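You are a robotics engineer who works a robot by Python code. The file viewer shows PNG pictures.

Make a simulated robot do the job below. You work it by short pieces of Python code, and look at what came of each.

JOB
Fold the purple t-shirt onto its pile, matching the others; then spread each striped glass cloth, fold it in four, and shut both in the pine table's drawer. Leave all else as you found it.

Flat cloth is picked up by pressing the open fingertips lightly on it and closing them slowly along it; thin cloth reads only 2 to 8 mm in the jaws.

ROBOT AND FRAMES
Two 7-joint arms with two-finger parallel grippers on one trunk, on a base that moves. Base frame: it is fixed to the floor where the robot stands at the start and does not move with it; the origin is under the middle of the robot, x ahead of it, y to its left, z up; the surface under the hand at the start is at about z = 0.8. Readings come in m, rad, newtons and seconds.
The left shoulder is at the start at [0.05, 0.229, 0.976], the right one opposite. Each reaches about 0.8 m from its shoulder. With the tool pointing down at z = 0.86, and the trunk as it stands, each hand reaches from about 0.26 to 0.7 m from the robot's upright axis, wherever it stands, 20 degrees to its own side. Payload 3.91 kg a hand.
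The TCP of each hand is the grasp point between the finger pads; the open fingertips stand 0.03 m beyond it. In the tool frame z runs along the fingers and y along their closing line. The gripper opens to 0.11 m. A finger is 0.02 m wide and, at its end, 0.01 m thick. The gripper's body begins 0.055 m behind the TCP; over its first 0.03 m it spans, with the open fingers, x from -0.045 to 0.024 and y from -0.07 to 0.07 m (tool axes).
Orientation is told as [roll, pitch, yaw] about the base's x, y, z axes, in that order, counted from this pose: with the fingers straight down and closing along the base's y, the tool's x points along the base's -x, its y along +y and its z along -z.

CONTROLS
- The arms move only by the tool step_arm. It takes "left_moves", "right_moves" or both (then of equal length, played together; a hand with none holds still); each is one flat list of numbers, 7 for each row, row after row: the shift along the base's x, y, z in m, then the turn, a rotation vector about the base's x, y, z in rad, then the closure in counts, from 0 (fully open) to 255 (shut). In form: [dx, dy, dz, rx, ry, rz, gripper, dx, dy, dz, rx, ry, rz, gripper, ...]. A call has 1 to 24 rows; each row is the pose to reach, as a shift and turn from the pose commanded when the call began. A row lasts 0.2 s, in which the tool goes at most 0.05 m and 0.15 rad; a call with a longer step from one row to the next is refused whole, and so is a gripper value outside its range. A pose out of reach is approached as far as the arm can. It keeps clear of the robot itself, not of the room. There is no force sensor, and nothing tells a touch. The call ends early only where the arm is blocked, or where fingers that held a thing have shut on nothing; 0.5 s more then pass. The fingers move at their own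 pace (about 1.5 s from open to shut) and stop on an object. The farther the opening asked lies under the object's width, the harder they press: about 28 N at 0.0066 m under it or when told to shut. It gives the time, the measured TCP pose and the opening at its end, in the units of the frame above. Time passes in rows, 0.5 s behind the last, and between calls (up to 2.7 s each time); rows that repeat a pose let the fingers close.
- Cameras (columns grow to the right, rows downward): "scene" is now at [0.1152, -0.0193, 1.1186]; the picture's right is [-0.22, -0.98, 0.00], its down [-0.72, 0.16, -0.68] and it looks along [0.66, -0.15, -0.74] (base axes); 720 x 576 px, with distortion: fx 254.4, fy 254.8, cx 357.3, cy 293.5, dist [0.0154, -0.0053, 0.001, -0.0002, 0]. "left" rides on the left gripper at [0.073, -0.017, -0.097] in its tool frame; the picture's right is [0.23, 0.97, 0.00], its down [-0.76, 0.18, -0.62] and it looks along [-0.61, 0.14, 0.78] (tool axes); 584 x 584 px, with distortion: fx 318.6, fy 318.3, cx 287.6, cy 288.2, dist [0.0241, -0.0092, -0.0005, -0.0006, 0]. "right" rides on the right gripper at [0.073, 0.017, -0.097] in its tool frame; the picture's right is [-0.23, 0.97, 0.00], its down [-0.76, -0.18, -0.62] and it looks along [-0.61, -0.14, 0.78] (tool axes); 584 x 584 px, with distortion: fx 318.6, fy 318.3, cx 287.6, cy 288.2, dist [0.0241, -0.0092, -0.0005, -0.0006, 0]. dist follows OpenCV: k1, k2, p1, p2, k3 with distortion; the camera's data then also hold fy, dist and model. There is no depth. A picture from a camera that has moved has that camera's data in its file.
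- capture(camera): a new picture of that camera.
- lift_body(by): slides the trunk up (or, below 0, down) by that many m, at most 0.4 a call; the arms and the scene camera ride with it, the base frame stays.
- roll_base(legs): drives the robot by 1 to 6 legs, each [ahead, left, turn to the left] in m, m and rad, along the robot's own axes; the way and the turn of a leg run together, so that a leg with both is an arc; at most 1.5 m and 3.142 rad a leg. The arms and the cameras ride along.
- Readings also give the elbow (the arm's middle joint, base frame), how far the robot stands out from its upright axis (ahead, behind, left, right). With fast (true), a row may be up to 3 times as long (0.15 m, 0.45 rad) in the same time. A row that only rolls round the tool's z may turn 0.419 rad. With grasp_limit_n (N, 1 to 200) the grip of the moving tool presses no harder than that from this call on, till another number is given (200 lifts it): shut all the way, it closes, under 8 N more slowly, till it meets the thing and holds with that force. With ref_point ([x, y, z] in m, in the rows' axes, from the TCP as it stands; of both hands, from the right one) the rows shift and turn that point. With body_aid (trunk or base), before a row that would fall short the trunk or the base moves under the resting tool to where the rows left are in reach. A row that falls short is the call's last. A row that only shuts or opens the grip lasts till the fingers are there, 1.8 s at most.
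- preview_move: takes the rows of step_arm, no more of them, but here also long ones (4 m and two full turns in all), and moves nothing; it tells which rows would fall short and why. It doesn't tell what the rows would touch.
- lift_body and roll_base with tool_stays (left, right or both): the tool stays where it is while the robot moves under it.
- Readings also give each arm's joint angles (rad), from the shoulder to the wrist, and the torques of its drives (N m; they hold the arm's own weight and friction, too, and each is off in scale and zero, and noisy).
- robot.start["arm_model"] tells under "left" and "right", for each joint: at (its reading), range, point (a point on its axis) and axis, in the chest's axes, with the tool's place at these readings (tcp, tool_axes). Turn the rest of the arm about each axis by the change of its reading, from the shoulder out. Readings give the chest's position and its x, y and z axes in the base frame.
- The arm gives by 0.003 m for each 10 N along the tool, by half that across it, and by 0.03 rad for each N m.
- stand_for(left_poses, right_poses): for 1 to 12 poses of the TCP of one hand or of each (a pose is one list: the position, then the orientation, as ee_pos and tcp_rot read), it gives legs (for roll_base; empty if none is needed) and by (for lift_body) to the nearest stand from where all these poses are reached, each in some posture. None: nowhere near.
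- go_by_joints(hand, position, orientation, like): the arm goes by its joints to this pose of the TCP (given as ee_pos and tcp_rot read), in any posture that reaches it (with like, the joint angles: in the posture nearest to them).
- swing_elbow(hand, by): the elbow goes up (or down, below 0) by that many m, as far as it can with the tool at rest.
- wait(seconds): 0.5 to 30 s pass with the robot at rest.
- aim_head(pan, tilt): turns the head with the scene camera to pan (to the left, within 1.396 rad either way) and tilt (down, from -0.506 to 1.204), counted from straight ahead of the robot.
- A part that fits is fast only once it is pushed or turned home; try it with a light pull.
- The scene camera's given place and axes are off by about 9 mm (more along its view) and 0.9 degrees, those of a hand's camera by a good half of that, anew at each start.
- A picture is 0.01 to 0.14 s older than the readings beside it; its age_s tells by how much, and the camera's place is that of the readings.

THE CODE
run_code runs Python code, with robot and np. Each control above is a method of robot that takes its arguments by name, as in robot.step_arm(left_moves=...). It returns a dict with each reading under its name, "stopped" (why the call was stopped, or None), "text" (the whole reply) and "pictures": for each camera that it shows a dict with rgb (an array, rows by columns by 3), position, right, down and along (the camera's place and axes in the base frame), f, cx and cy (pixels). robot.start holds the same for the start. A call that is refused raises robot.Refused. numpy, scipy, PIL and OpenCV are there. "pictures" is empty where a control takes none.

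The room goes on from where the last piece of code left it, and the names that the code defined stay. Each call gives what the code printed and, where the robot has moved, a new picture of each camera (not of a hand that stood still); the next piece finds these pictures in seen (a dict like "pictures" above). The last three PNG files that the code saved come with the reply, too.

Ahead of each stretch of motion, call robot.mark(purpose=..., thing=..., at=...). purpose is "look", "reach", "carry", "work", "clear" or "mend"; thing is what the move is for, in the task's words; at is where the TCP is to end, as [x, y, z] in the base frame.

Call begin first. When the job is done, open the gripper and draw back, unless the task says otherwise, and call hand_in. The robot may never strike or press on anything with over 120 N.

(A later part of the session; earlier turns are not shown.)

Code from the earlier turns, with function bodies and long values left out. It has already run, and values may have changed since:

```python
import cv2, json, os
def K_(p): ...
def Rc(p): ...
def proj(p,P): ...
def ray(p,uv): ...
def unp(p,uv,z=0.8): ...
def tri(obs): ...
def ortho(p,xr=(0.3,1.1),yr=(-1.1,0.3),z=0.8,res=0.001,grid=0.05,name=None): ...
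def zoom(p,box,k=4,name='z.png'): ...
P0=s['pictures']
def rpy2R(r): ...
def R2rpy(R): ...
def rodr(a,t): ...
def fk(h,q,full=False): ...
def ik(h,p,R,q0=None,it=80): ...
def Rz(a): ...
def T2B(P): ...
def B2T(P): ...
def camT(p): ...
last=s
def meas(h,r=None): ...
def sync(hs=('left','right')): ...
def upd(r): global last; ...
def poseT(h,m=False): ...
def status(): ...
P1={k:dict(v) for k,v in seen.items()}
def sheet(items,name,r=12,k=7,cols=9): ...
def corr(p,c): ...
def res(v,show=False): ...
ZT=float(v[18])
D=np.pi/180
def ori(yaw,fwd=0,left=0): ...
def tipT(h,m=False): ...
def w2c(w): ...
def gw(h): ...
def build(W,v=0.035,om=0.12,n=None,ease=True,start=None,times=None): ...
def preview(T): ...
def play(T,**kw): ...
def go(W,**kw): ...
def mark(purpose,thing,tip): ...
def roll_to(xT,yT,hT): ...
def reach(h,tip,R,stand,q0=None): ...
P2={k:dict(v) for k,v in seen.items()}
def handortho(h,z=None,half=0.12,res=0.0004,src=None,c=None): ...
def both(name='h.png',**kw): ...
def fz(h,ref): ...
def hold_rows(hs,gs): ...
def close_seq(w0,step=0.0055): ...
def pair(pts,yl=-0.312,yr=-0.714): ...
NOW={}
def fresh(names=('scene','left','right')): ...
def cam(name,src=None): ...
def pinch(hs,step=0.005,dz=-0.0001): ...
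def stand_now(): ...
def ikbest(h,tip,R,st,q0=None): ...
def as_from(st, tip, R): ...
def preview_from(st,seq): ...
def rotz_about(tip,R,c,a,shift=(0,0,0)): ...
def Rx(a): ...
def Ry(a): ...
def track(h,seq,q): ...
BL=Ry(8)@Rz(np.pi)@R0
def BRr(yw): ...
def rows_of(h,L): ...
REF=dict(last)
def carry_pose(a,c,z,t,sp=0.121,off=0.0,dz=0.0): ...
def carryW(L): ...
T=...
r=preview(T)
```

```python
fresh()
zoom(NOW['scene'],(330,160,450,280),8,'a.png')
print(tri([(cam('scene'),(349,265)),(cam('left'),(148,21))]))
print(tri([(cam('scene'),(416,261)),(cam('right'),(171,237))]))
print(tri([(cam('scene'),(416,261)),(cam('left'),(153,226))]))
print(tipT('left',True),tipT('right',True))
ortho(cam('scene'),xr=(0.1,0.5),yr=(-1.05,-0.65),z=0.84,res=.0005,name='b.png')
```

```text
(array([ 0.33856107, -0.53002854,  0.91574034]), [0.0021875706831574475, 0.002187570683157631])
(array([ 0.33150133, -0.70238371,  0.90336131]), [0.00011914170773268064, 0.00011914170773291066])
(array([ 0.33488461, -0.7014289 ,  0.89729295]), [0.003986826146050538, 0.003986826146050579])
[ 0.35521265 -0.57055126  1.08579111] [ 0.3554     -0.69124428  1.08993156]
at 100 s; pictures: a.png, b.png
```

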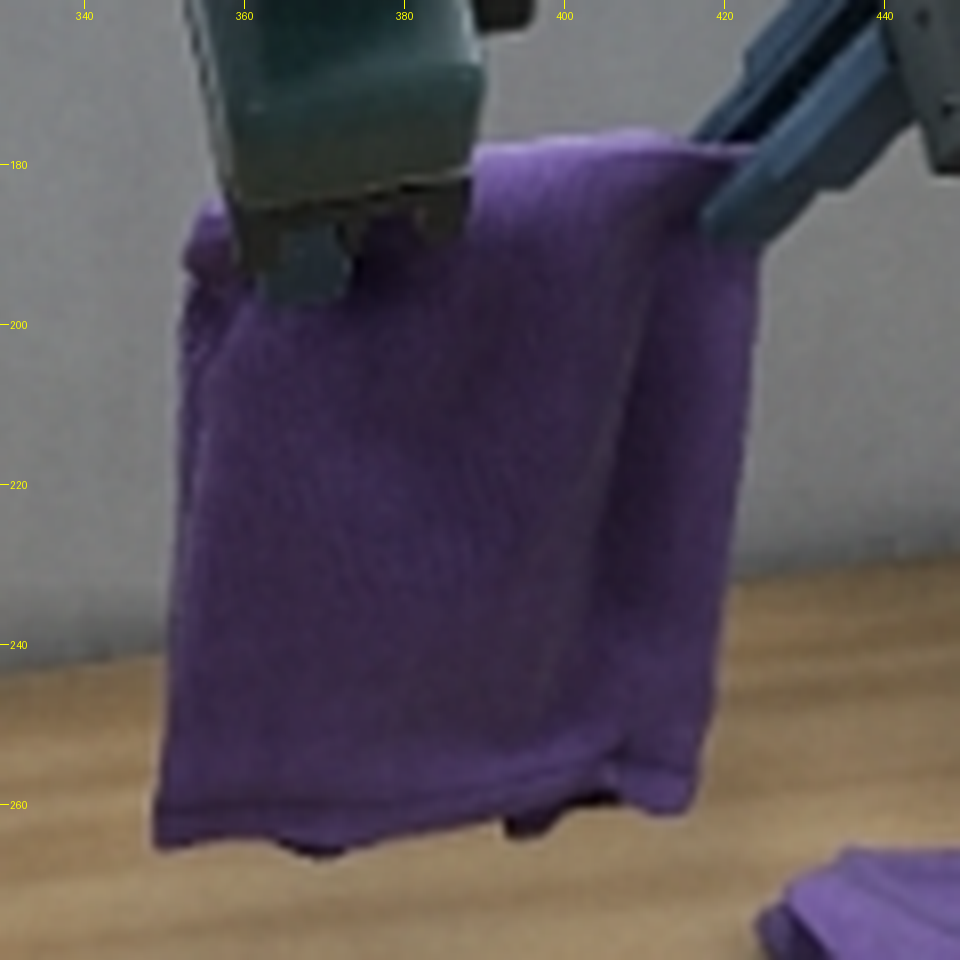

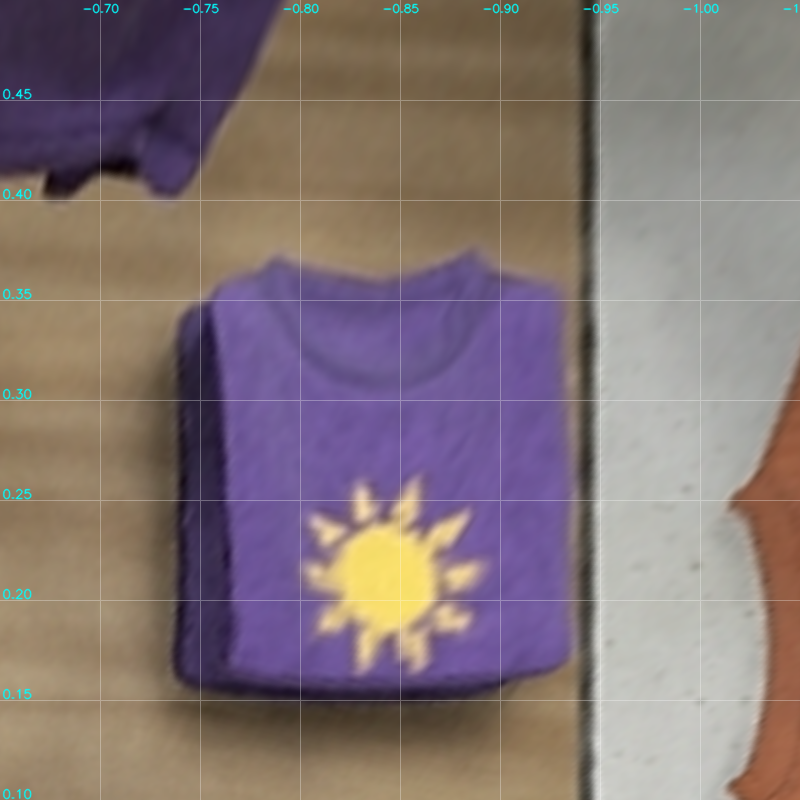

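```python
mark('carry','purple t-shirt',(0.355,-0.79,1.085))
upd(robot.roll_base(legs=[roll_to(-0.244,-0.652,0)])); sync(); status(); fresh()
def layW(L,yc=-0.85):
    W={'left':[],'right':[]}
    for x,z,t,dz,dx in L:
        a,b=carry_pose(90,(x,yc),z,t,0.121,0,dz)
        W['left'].append((a[0]+[dx/2,0,0],a[1],None)); W['right'].append((b[0]-[dx/2,0,0],b[1],None))
    return W
LAY=[(0.392,1.06,-38,-0.007,0),(0.395,1.028,-38,-0.007,0),(0.345,1.0,-36,-0.006,0.002),(0.277,0.953,-33,-0.004,0.004),(0.215,0.897,-30,-0.002,0.006),(0.187,0.864,-29,0,0.007)]
T=build(layW(LAY),v=0.018); r=preview(T)
ortho(cam('scene'),xr=(0.1,0.5),yr=(-1.05,-0.65),z=0.84,res=.0005,name='b.png')
```

```text
left T pos [ 0.3405 -0.7821  1.1104] rpy [ 0.579 -0.113 -1.642] d(mm) [0. 0. 0.] w 0.008 q [ 1.87 -0.17 -1.68  0.99 -1.72  1.24  2.75] elb [ 0.1  -0.49  1.25]
right T pos [ 0.3414 -0.9149  1.114 ] rpy [ 0.592  0.206 -1.433] d(mm) [0. 0. 0.] w 0.0072 q [ 1.7   0.96 -1.43  1.6  -1.63  1.21 -0.98] elb [-0.   -1.12  1.2 ]
base T [-0.245 -0.653] 0.003 chest z 1.1671 t 103.2
preview 22 every row is in reach
at 103 s; pictures: scene, right, left, b.png
```

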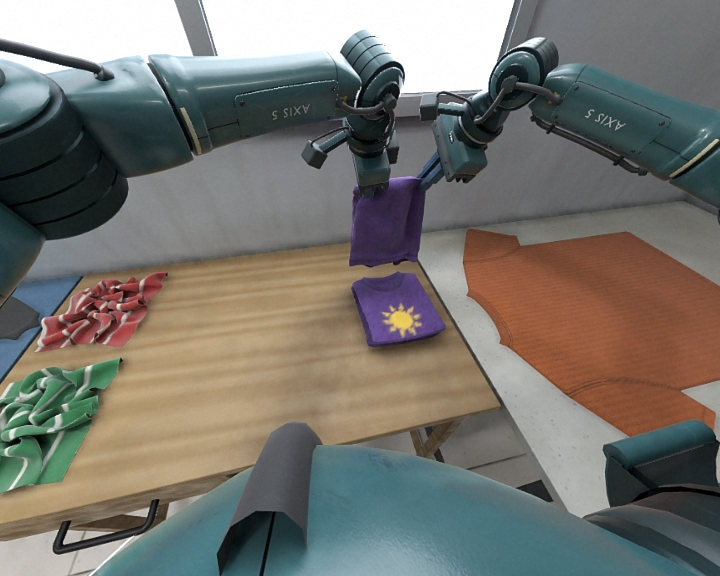

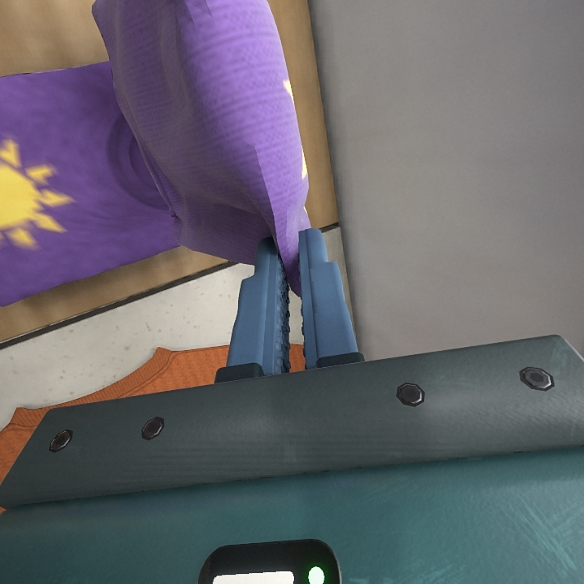

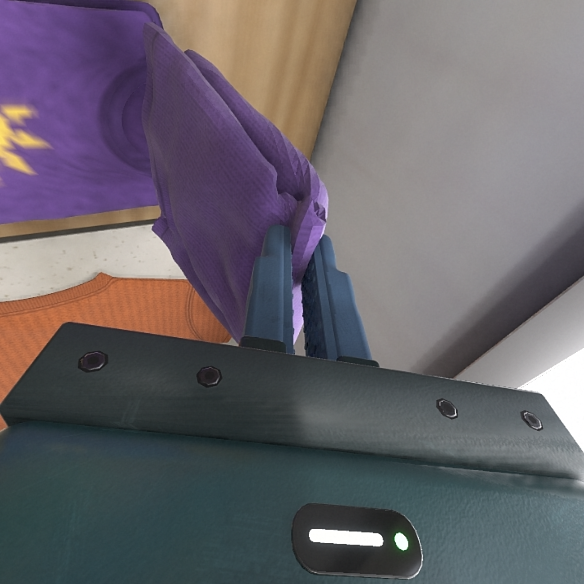

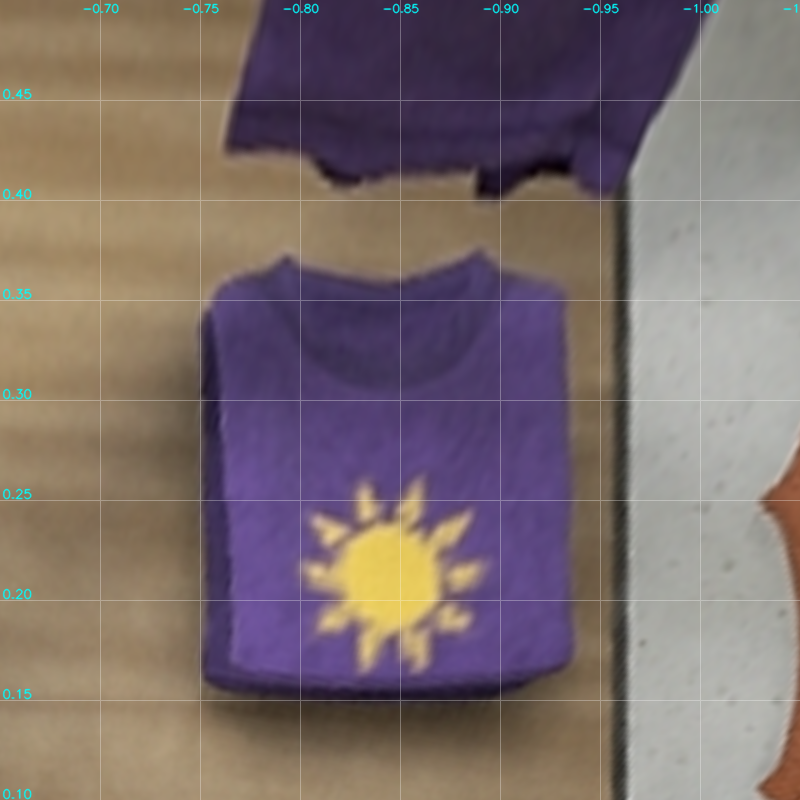

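```python
mark('carry','purple t-shirt',(0.187,-0.79,0.864))
LAY=[(0.398,1.06,-38,-0.007,0),(0.408,1.02,-40,-0.007,0),(0.36,1.002,-37,-0.006,0.002),(0.29,0.958,-33,-0.004,0.004)]
T=build(layW(LAY),v=0.018); r=preview(T)
if 'every row' in r['text']: play(T)
status()
```

```text
preview 15 every row is in reach
left T pos [ 0.2759 -0.7859  0.9789] rpy [ 0.586 -0.117 -1.649] d(mm) [ 0.1 -0.5 -0. ] w 0.008 q [ 1.46 -0.08 -1.53  1.36 -2.25  1.37  3.01] elb [ 0.11 -0.46  1.13]
right T pos [ 0.2714 -0.9174  0.9865] rpy [ 0.588  0.203 -1.434] d(mm) [-0.7  0.4  0.1] w 0.0072 q [ 1.48  1.18 -1.54  1.95 -1.87  0.95 -0.79] elb [-0.06 -1.16  1.16]
base T [-0.245 -0.653] 0.003 chest z 1.1672 t 106.8
at 107 s; pictures: scene, right, left
```

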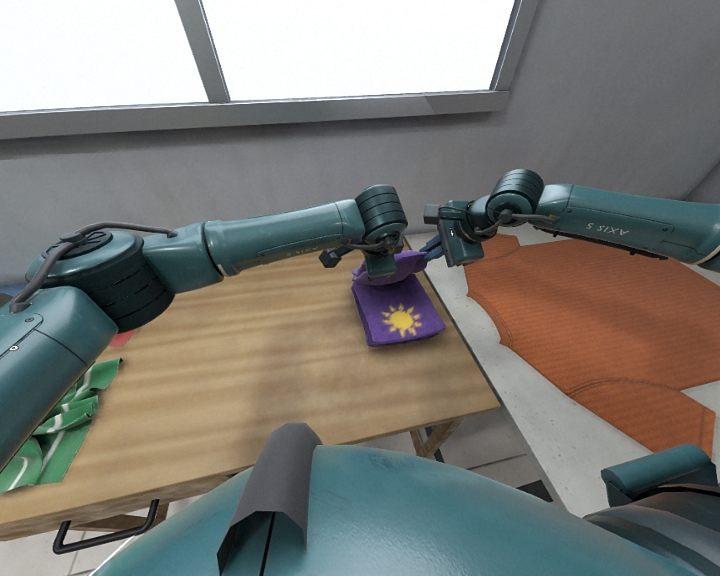

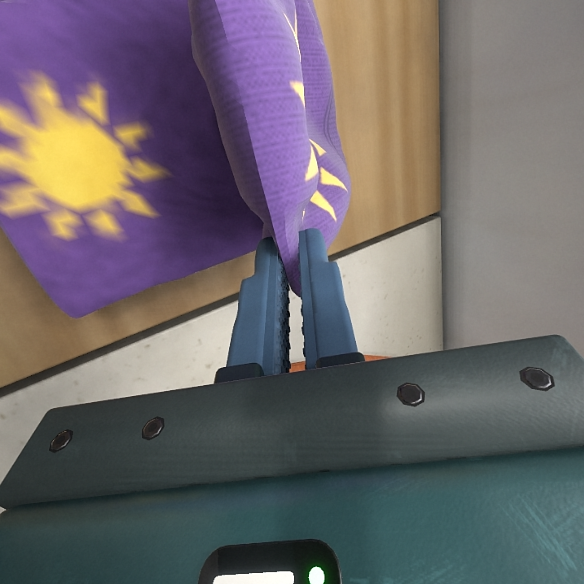

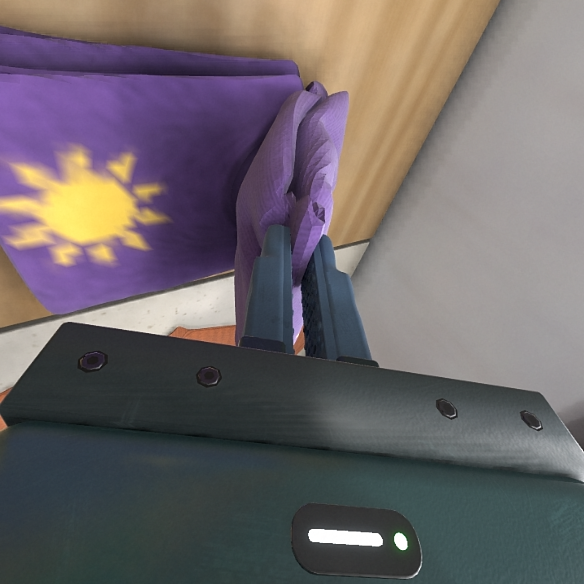

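```python
LAY=[(0.245,0.925,-31,-0.003,0.005),(0.205,0.888,-29,-0.002,0.006),(0.187,0.864,-28,0,0.007)]
T=build(layW(LAY),v=0.018); r=preview(T)
if 'every row' in r['text']: play(T)
status(); fresh()
ortho(cam('scene'),xr=(0.1,0.5),yr=(-1.05,-0.65),z=0.855,res=.0005,name='b.png')
```

```text
preview 10 every row is in reach
left T pos [ 0.1763 -0.7854  0.8886] rpy [ 0.498 -0.122 -1.635] d(mm) [-0.3 -0.   0.4] w 0.008 q [ 0.98 -0.08 -1.37  1.6  -2.66  1.62  3.01] elb [ 0.06 -0.46  1.  ]
right T pos [ 0.1695 -0.9176  0.8919] rpy [ 0.506  0.215 -1.455] d(mm) [-0.3  0.1  0.2] w 0.0072 q [ 1.27  1.35 -1.67  2.21 -2.16  0.82 -0.58] elb [-0.11 -1.18  1.14]
base T [-0.245 -0.653] 0.003 chest z 1.1672 t 109.6
at 110 s; pictures: scene, right, left, b.png
```

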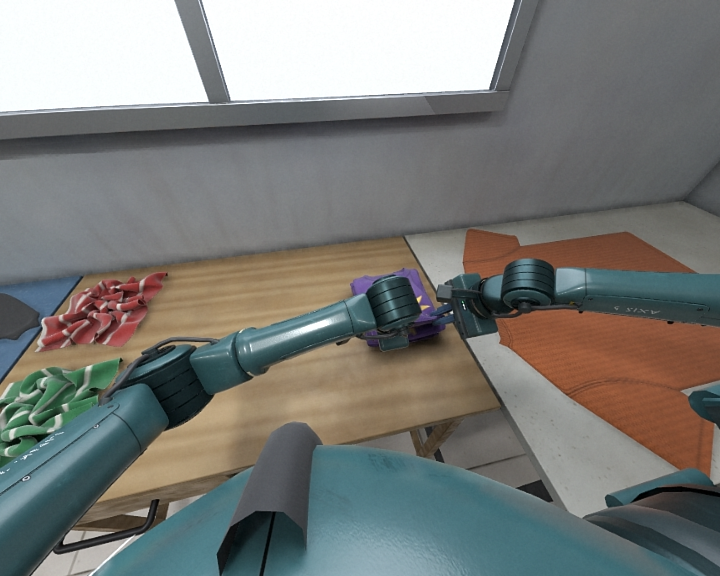

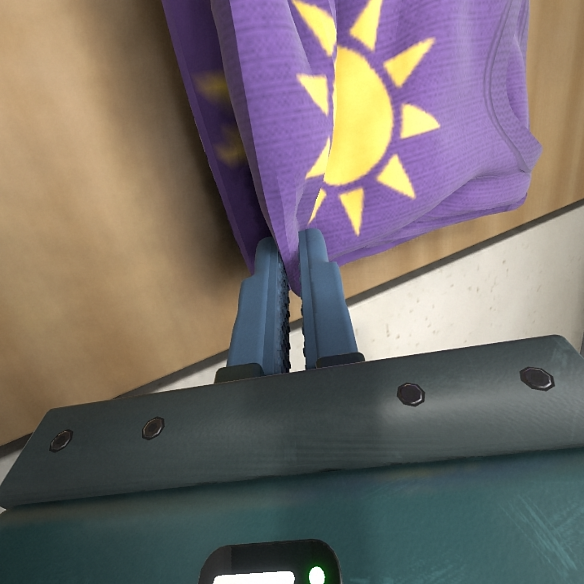

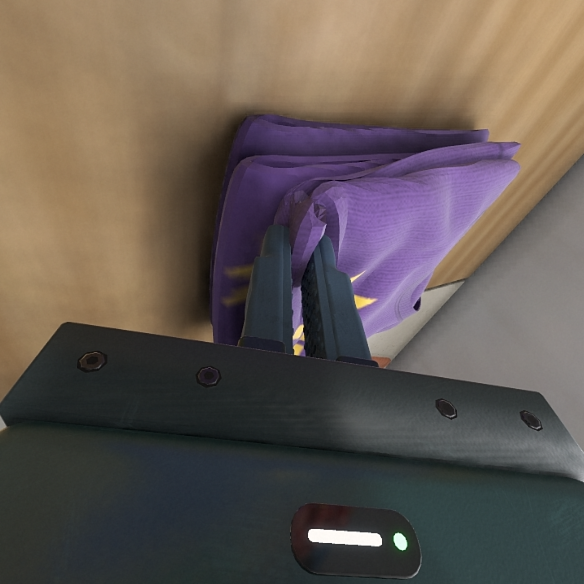

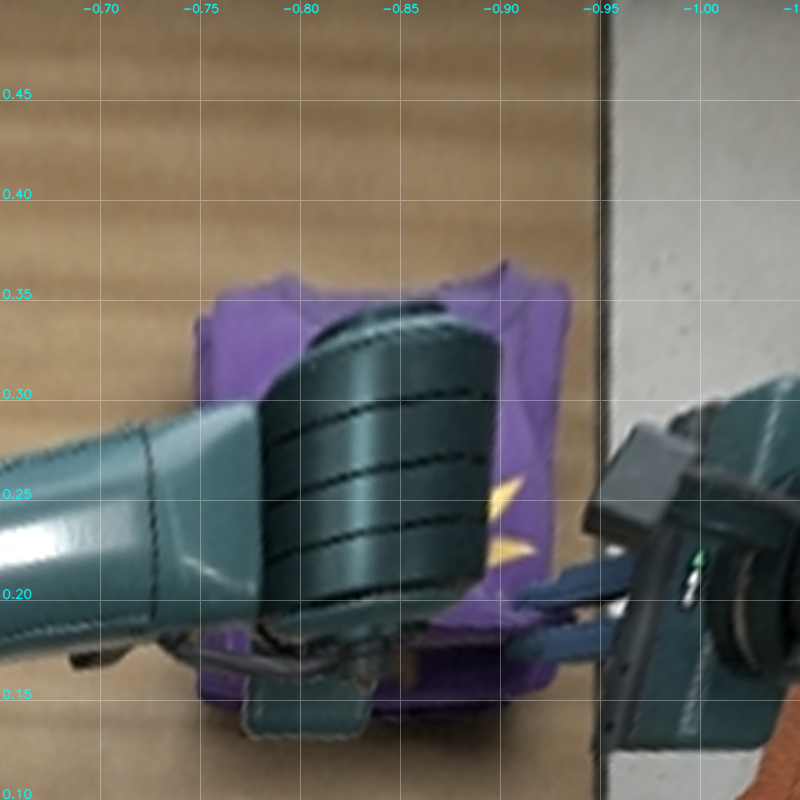

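```python
W=layW([(0.176,0.859,-28,0,0.002)])
T=build(W,n=2); r=preview(T)
if 'every row' in r['text']:
    play(T)
    mark('clear','purple t-shirt',(0.13,-0.70,0.93))
    W=layW([(0.173,0.862,-28,0,0.002),(0.148,0.878,-24,0,0.002),(0.135,0.91,-16,0,0.002)])
    W={h:[(p,R,w) for (p,R,_),w in zip(L,(0.028,0.032,0.035))] for h,L in W.items()}
    W['left'].append(((0.17,-0.62,0.96),ori(215,5),0.04)); W['right'].append(((0.10,-0.93,0.96),ori(-90,8,6),0.04))
    T=build(W,v=0.03,times=[3.5,2,0,0]); r=preview(T)
    if 'every row' in r['text']: play(T)
status(); fresh()
ortho(cam('scene'),xr=(0.1,0.5),yr=(-1.05,-0.65),z=0.857,res=.0005,name='b.png')
```

```text
preview 2 every row is in reach
preview 17 every row is in reach
left T pos [ 0.1672 -0.6199  0.9899] rpy [ 0.056  0.07  -2.527] d(mm) [-0.2  0.1  0. ] w 0.0392 q [ 1.44  0.37 -1.38  1.86 -1.74  1.72  2.06] elb [ 0.1  -0.33  1.13]
right T pos [ 0.0955 -0.9332  0.9897] rpy [ 0.141  0.107 -1.56 ] d(mm) [-0.4 -0.1  0.2] w 0.0396 q [ 1.52  1.42 -1.48  2.35 -1.59  1.44 -0.64] elb [-0.13 -1.18  1.17]
base T [-0.245 -0.653] 0.003 chest z 1.1669 t 117.8
at 118 s; pictures: scene, right, left, b.png
```

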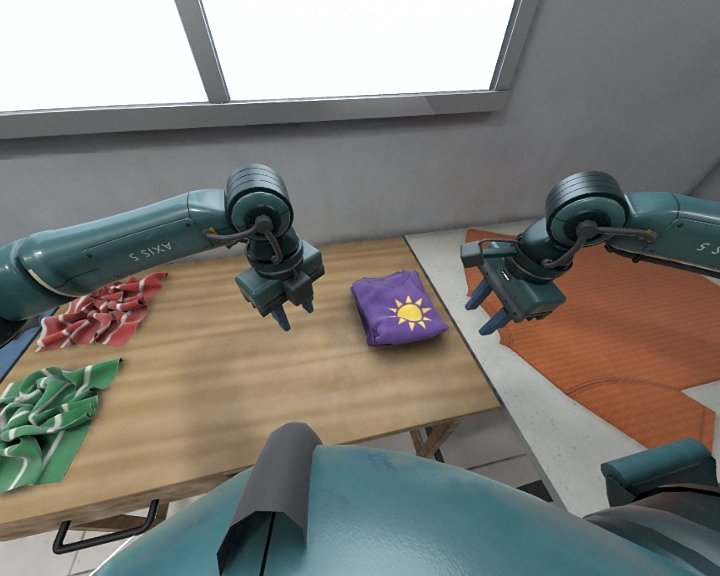

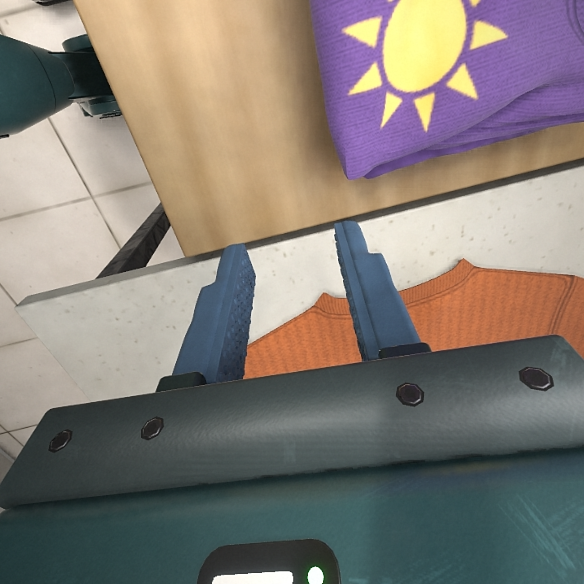

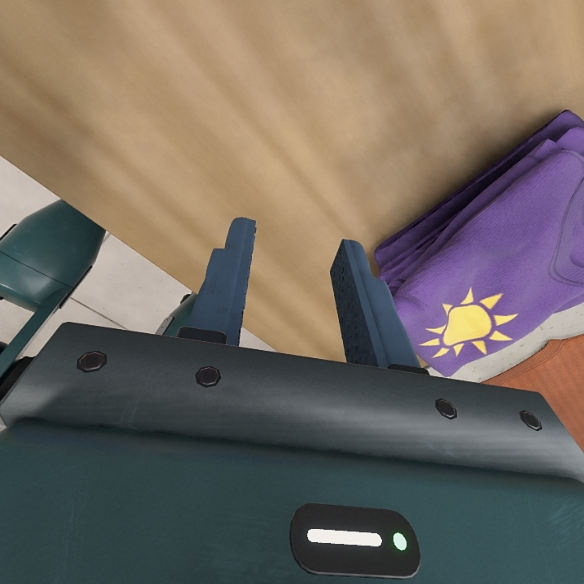

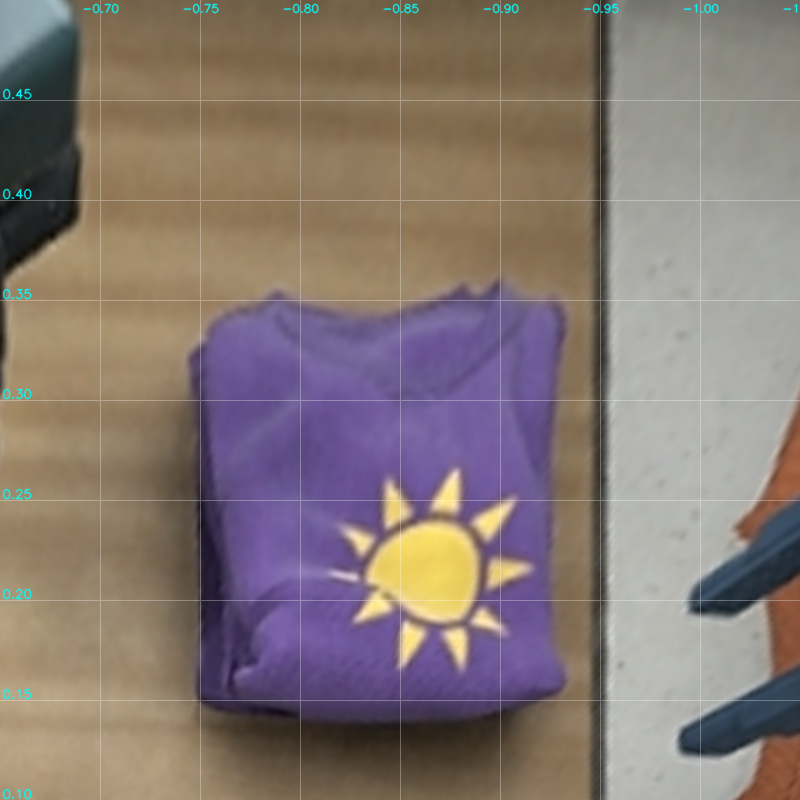

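```python
status(); fresh()
def blob(p,box):
    x0,y0,x1,y1=box; a=p['rgb'][y0:y1,x0:x1].astype(int); m=((a[...,0]>170)&(a[...,1]>150)&(a[...,2]<a[...,1]-25)&(a[...,1]>a[...,0]-35)).astype(np.uint8)
    m=cv2.erode(m,np.ones((3,3),np.uint8)); n,l,st,c=cv2.connectedComponentsWithStats(m); i=1+np.argmax(st[1:,4]); return tuple(c[i]+[x0,y0])
a=blob(NOW['scene'],(390,295,432,332)); b=blob(NOW['left'],(430,290,510,360)); print(a,b,tri([(cam('scene'),a),(cam('left'),b)]))
zoom(NOW['scene'],(335,255,465,360),9,'a.png'); zoom(NOW['left'],(350,90,584,390),4,'b.png'); zoom(NOW['right'],(290,0,584,200),4,'c.png')
```

```text
left T pos [ 0.1672 -0.6199  0.9899] rpy [ 0.056  0.07  -2.527] d(mm) [-0.2  0.1  0. ] w 0.0392 q [ 1.44  0.37 -1.38  1.86 -1.74  1.72  2.06] elb [ 0.1  -0.33  1.13]
right T pos [ 0.0955 -0.9332  0.9897] rpy [ 0.141  0.107 -1.56 ] d(mm) [-0.4 -0.1  0.2] w 0.0396 q [ 1.52  1.42 -1.48  2.35 -1.59  1.44 -0.64] elb [-0.13 -1.18  1.17]
base T [-0.245 -0.653] 0.003 chest z 1.1669 t 117.8
(np.float64(409.8427947598253), np.float64(312.30131004366814)) (np.float64(466.4538714991763), np.float64(323.9316309719934)) (array([ 0.210463  , -0.86173839,  0.8587218 ]), [0.0022830556419130453, 0.002283055641913145])
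at 118 s; pictures: a.png, b.png, c.png
```

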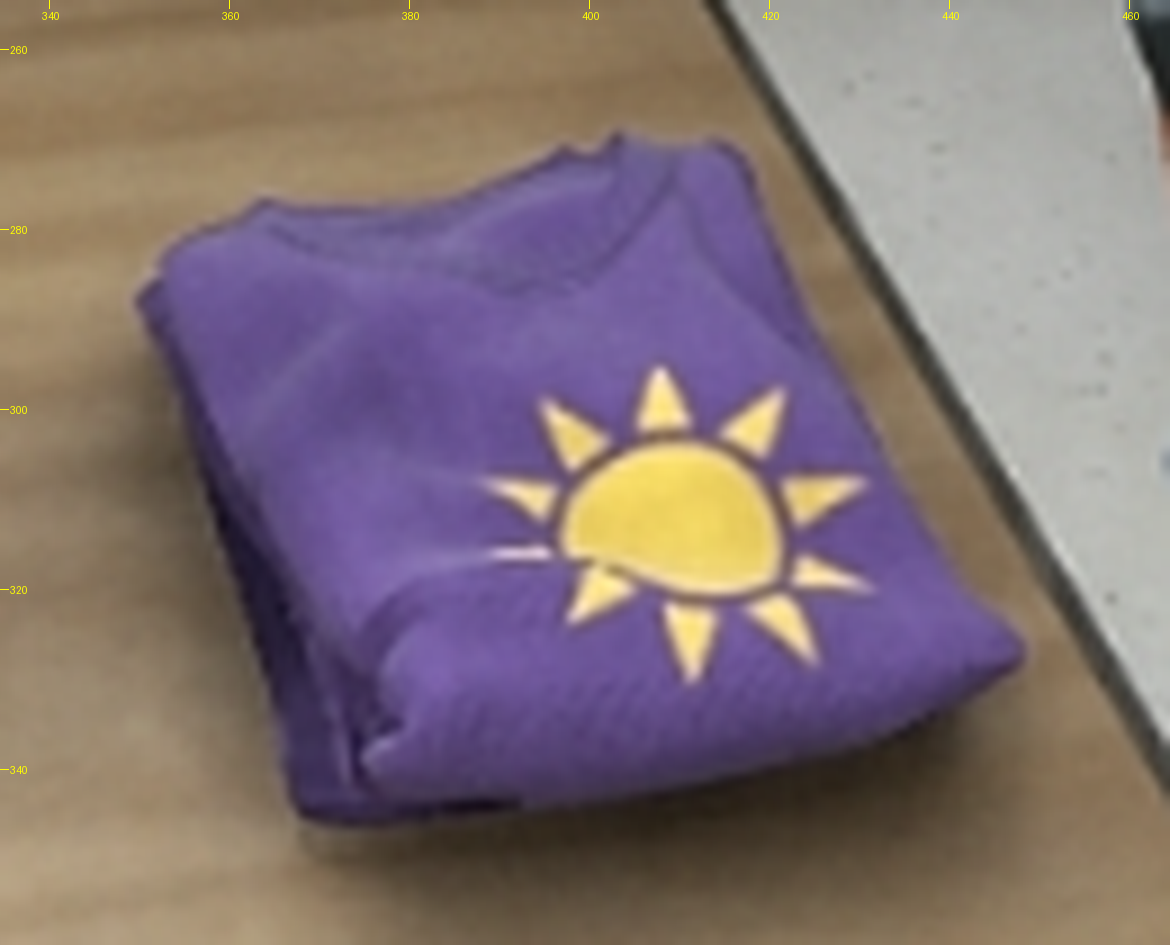

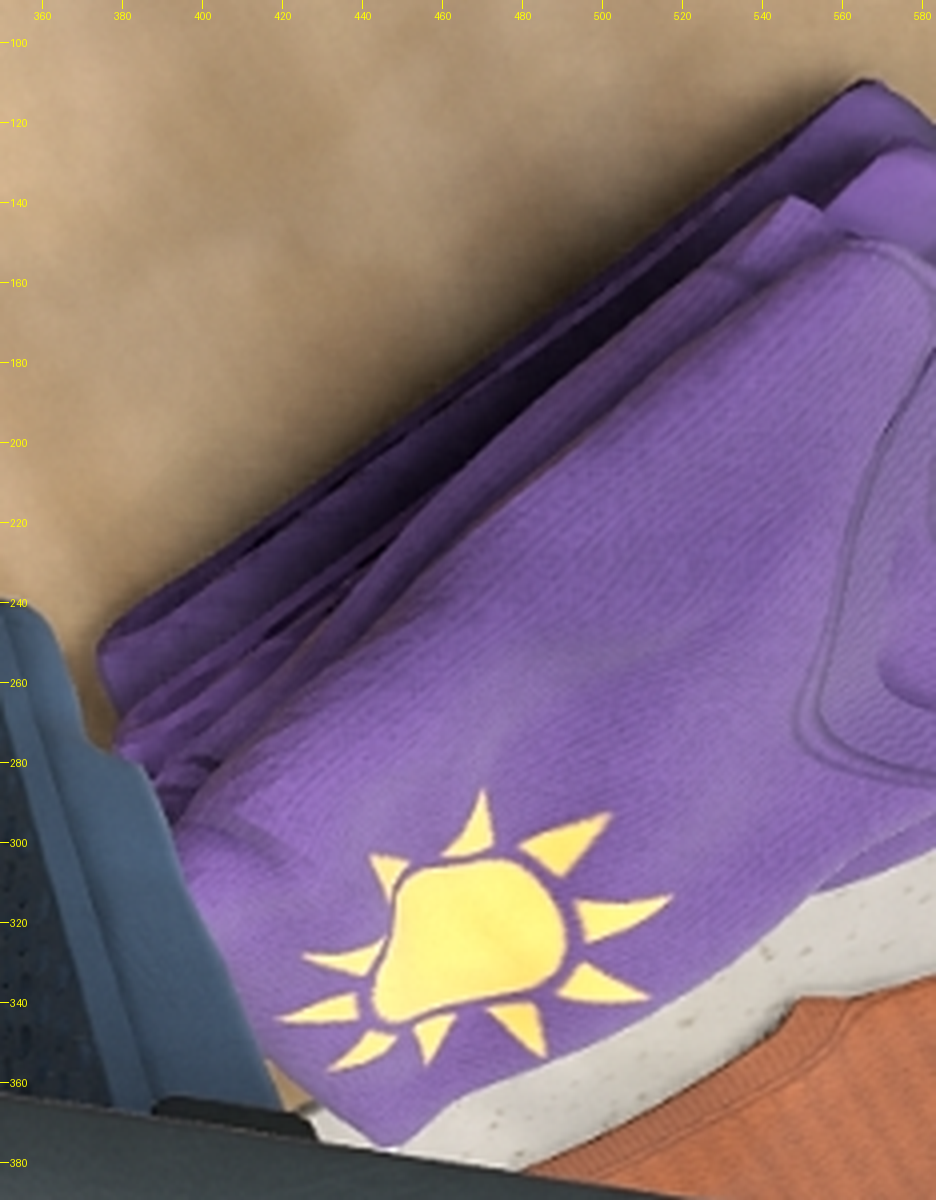

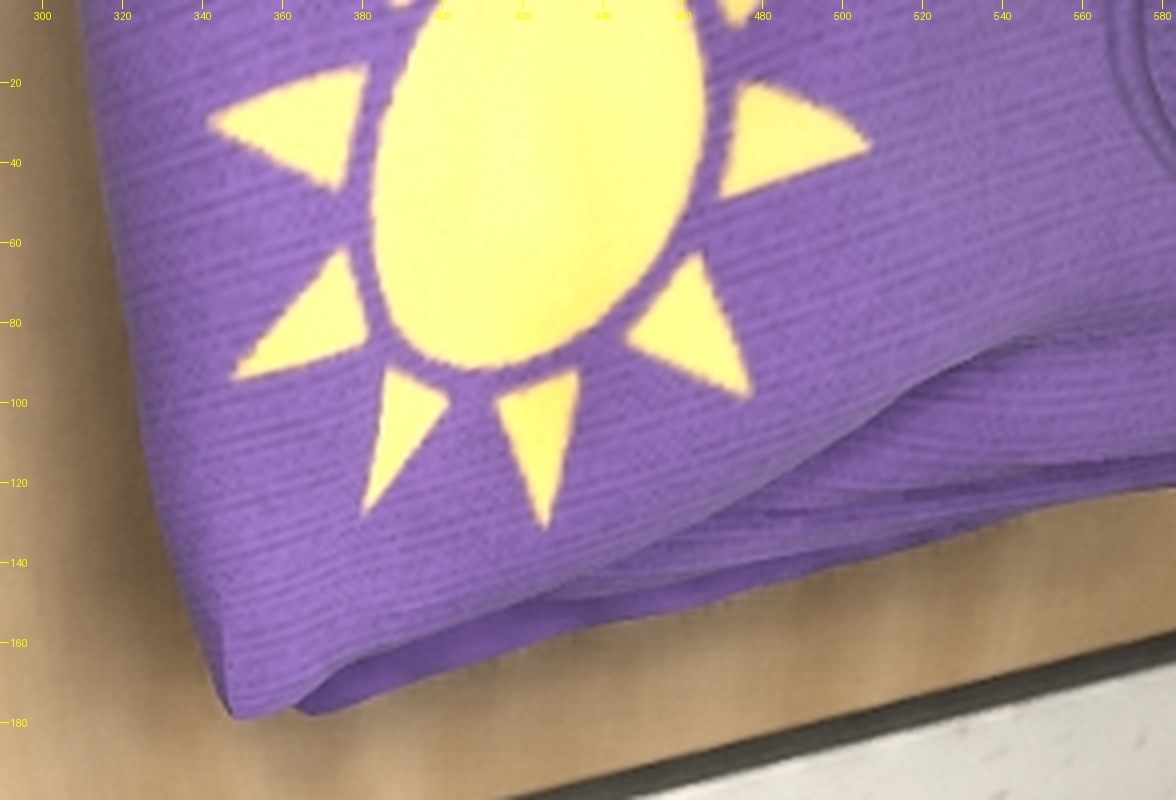

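```python
zoom(NOW['right'],(0,0,200,160),6,'a.png'); zoom(NOW['left'],(0,170,230,420),4,'b.png')
st=stand_now()
for z in (0.05,0.12,0.2):
    print(z,[ (unp(cam('right'),uv,z)[:2]-st[:2]).round(3) for uv in ((88,35),(120,115),(65,45))],[ (unp(cam('left'),uv,z)[:2]-st[:2]).round(3) for uv in ((197,293),(163,335))])
print('handle L',tri([(cam('scene',P0),(327.5,295)),(cam('scene',P1),(46,449)),(cam('left',P0),(222,166)),(cam('scene'),(66,522))]))
print('handle R',tri([(cam('scene',P0),(393.5,304)),(cam('scene',P1),(158,425)),(cam('left',P0),(54,52)),(cam('right',P0),(418,171)),(cam('scene'),(155,500))]))
print('bar L',tri([(cam('scene',P0),(324.5,309)),(cam('scene',P1),(30,480)),(cam('left',P0),(237,125)),(cam('scene'),(56,550))]))
print('bar R',tri([(cam('scene',P0),(391,319)),(cam('scene',P1),(147,456)),(cam('right',P0),(440,130)),(cam('scene'),(147,528))]))
print('front low R',tri([(cam('scene',P0),(455.5,327)),(cam('scene',P1),(262,414)),(cam('right',P0),(271,134))]))
print('front top R',tri([(cam('scene',P0),(468.5,297)),(cam('right',P0),(267,163))]))
for uv in ((263,271),(273,301)):
    p=cam('scene',P0); d=ray(p,uv); print('front L',p['position']+d*(0.018-p['position'][0])/d[0])
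print('legFL',unp(cam('scene',P0),(306,398),0))
ortho(cam('scene',P2),xr=(0.0,0.6),yr=(-0.3,0.08),z=ZT+.008,res=.0005,name='o.png')
```

```text
0.05 [array([ 0.004, -0.007]), array([-0.006, -0.181]), array([-0.059, -0.013])] [array([-0.267, -0.273]), array([-0.546, -0.315])]
0.12 [array([ 0.027, -0.021]), array([ 0.017, -0.183]), array([-0.032, -0.027])] [array([-0.219, -0.249]), array([-0.479, -0.287])]
0.2 [array([ 0.053, -0.037]), array([ 0.044, -0.186]), array([-0.001, -0.043])] [array([-0.164, -0.221]), array([-0.403, -0.256])]
handle L (array([ 0.00610096, -0.18201695,  0.72308654]), [0.0024751011516557122, 0.0021134767513171057, 0.0034700895104364427, 0.0025693951199055815])
handle R (array([ 0.00569858, -0.32267305,  0.72336705]), [0.0022226243606206786, 0.0015825213756802453, 0.00395241630545181, 0.0006113449045932422, 0.002541509237827891])
bar L (array([-0.03154865, -0.18657967,  0.72519052]), [0.0013447047842226098, 0.0006305569015070408, 0.002184658162831545, 0.0012790066858889338])
bar R (array([-0.03321076, -0.32148973,  0.72471544]), [0.0013913822613360071, 0.0016658616879772063, 0.004084209424780455, 0.0015276497094178308])
front low R (array([ 0.00342661, -0.45824268,  0.68278991]), [0.0016375906374485592, 0.0011787617590039597, 0.0015625565754917065])
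front top R (array([ 0.00319813, -0.457733  ,  0.7743159 ]), [0.00020121834885974846, 0.00020121834885975206])
front L [ 0.018      -0.04353546  0.76163449]
front L [ 0.018      -0.04142997  0.66588929]
legFL [ 0.04256313 -0.01382925  0.        ]
at 118 s; pictures: a.png, b.png, o.png
```

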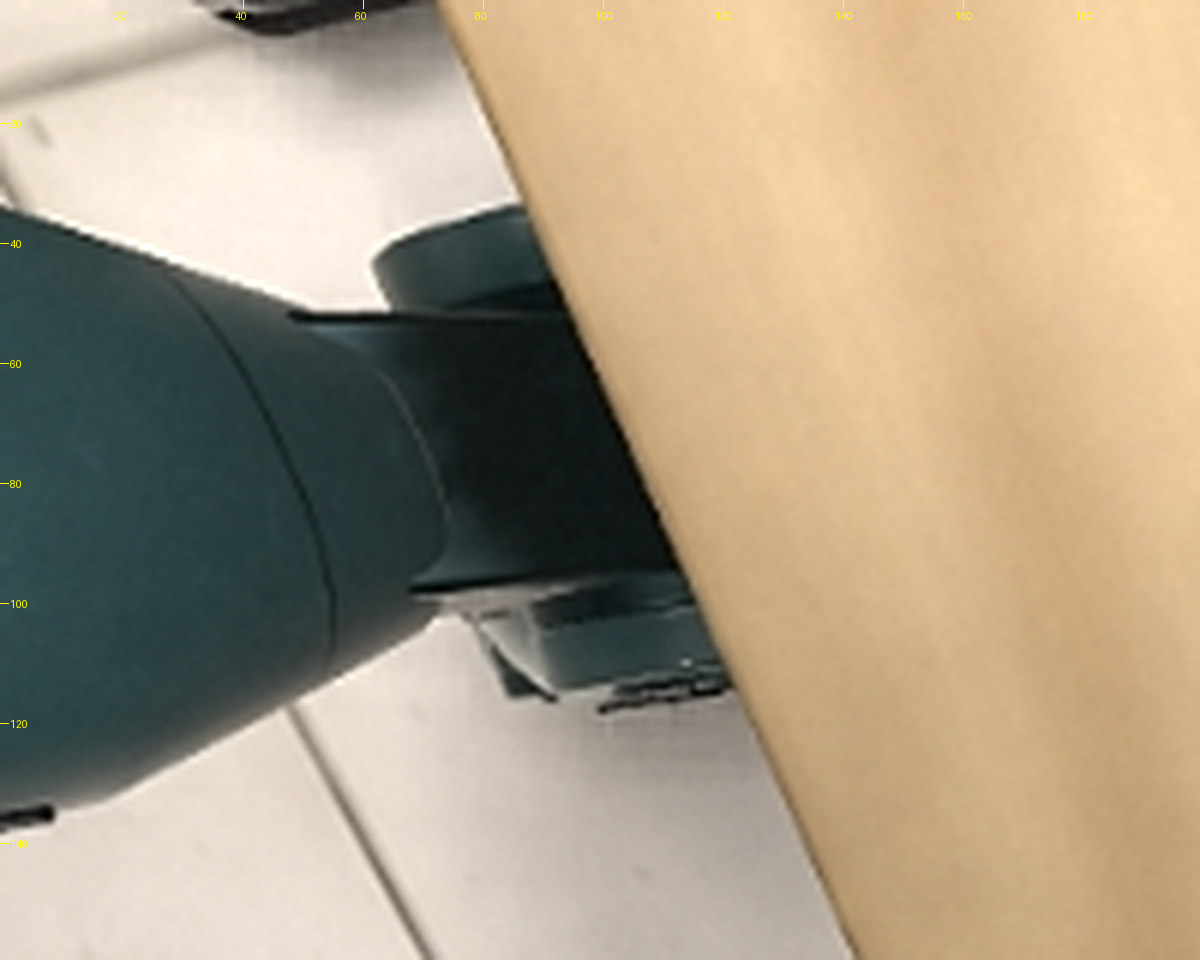

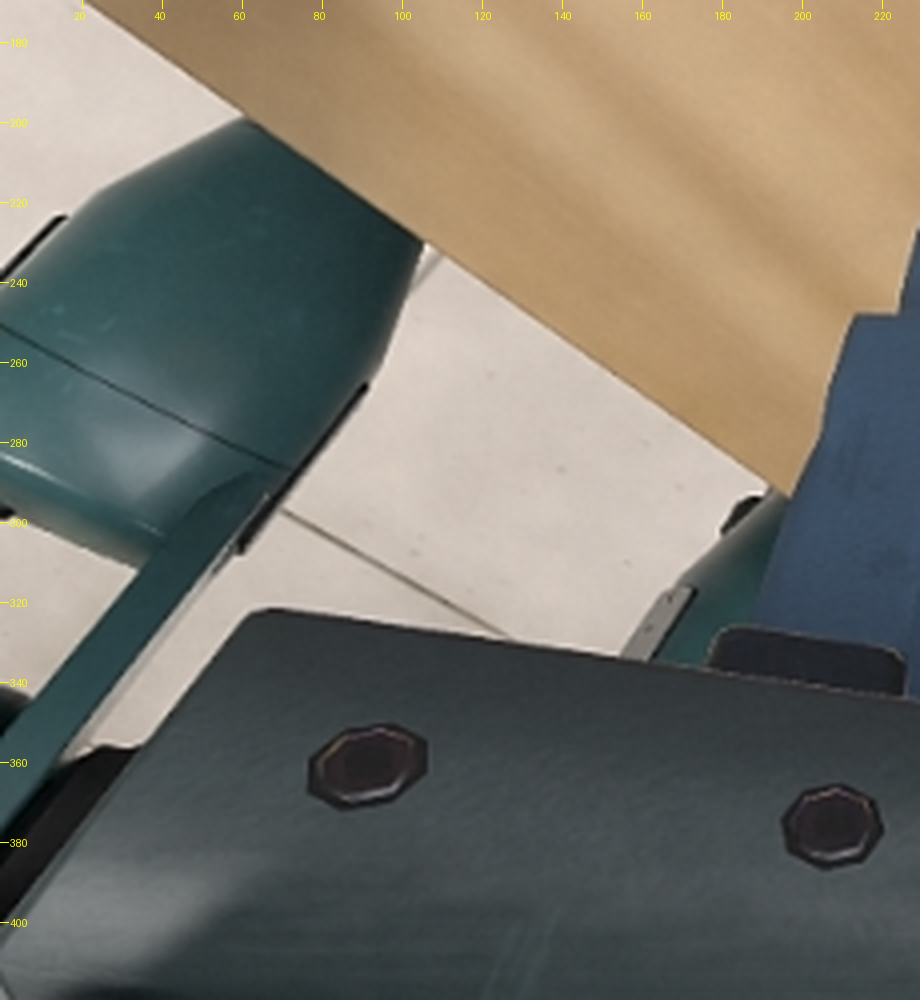

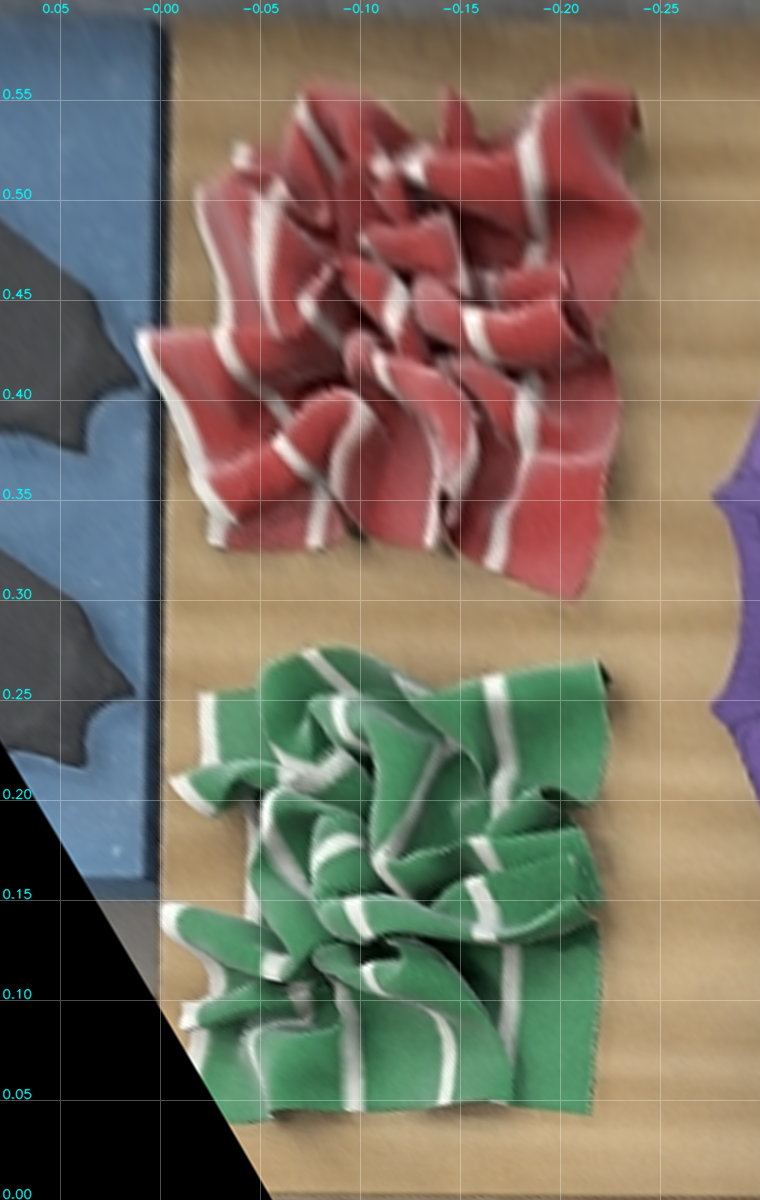

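```python
st=stand_now()
def onplane(p,uv,ax,val):
    d=ray(p,uv); return p['position']+d*(val-p['position'][ax])/d[ax]
for uv in ((72,78),(48,80),(20,82),(0,82)):
    print('R',uv,(onplane(cam('right'),uv,1,st[1])-[st[0],st[1],0]).round(3))
X,e=tri([(cam('right'),(8,135)),(cam('left'),(92,266))]); print((X-[st[0],st[1],0]).round(3),e)
pl=cam('left'); print(pl['position']-[st[0],st[1],0], cam('right')['position']-[st[0],st[1],0])
for z in (0.4,0.5,0.6,0.7):
    print(z,[(unp(pl,uv,z)[:2]-st[:2]).round(3) for uv in ((92,266),(60,307),(16,223),(35,255),(0,365))])
```

```text
R (72, 78) [-0.315  0.    -0.529]
R (48, 80) [-0.363  0.    -0.433]
R (20, 82) [-0.407  0.    -0.329]
R (0, 82) [-0.42   0.    -0.242]
[-0.391 -0.045  0.022] [0.12235524919482656, 0.1223552491948264]
[0.45189684 0.09274531 1.094515  ] [ 0.3442101 -0.2188694  1.096122 ]
0.4 [array([-0.139,  0.075]), array([-0.31 ,  0.066]), array([-0.151,  0.24 ]), array([-0.201,  0.177]), array([-0.63,  0.08])]
0.5 [array([-0.054,  0.077]), array([-0.2 ,  0.07]), array([-0.064,  0.218]), array([-0.107,  0.165]), array([-0.474,  0.081])]
0.6 [array([0.031, 0.08 ]), array([-0.09 ,  0.074]), array([0.023, 0.197]), array([-0.013,  0.153]), array([-0.319,  0.083])]
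0.7 [array([0.116, 0.083]), array([0.019, 0.078]), array([0.11 , 0.176]), array([0.081, 0.141]), array([-0.163,  0.085])]
at 118 s; pictures: none, as the robot has not moved
```

```python
mark('reach','green striped glass cloth',(0.06,-0.2,0.85))
upd(robot.roll_base(legs=[roll_to(-0.26,-0.33,0)])); sync()
upd(robot.aim_head(pan=0.0,tilt=0.9)); status(); fresh()
ortho(cam('scene'),xr=(-0.02,0.6),yr=(-0.32,0.08),z=ZT+.003,res=.0005,name='o.png')
```

```text
left T pos [ 0.1521 -0.3     0.99  ] rpy [ 0.054  0.072 -2.531] d(mm) [0.1 0.5 0. ] w 0.0392 q [ 1.44  0.37 -1.38  1.86 -1.74  1.72  2.07] elb [ 0.09 -0.01  1.13]
right T pos [ 0.0788 -0.6128  0.9899] rpy [ 0.141  0.106 -1.565] d(mm) [0.1 0.5 0.1] w 0.0396 q [ 1.53  1.42 -1.48  2.35 -1.6   1.44 -0.64] elb [-0.14 -0.86  1.17]
base T [-0.261 -0.33 ] -0.003 chest z 1.1671 t 122.4
at 122 s; pictures: scene, right, left, o.png
```

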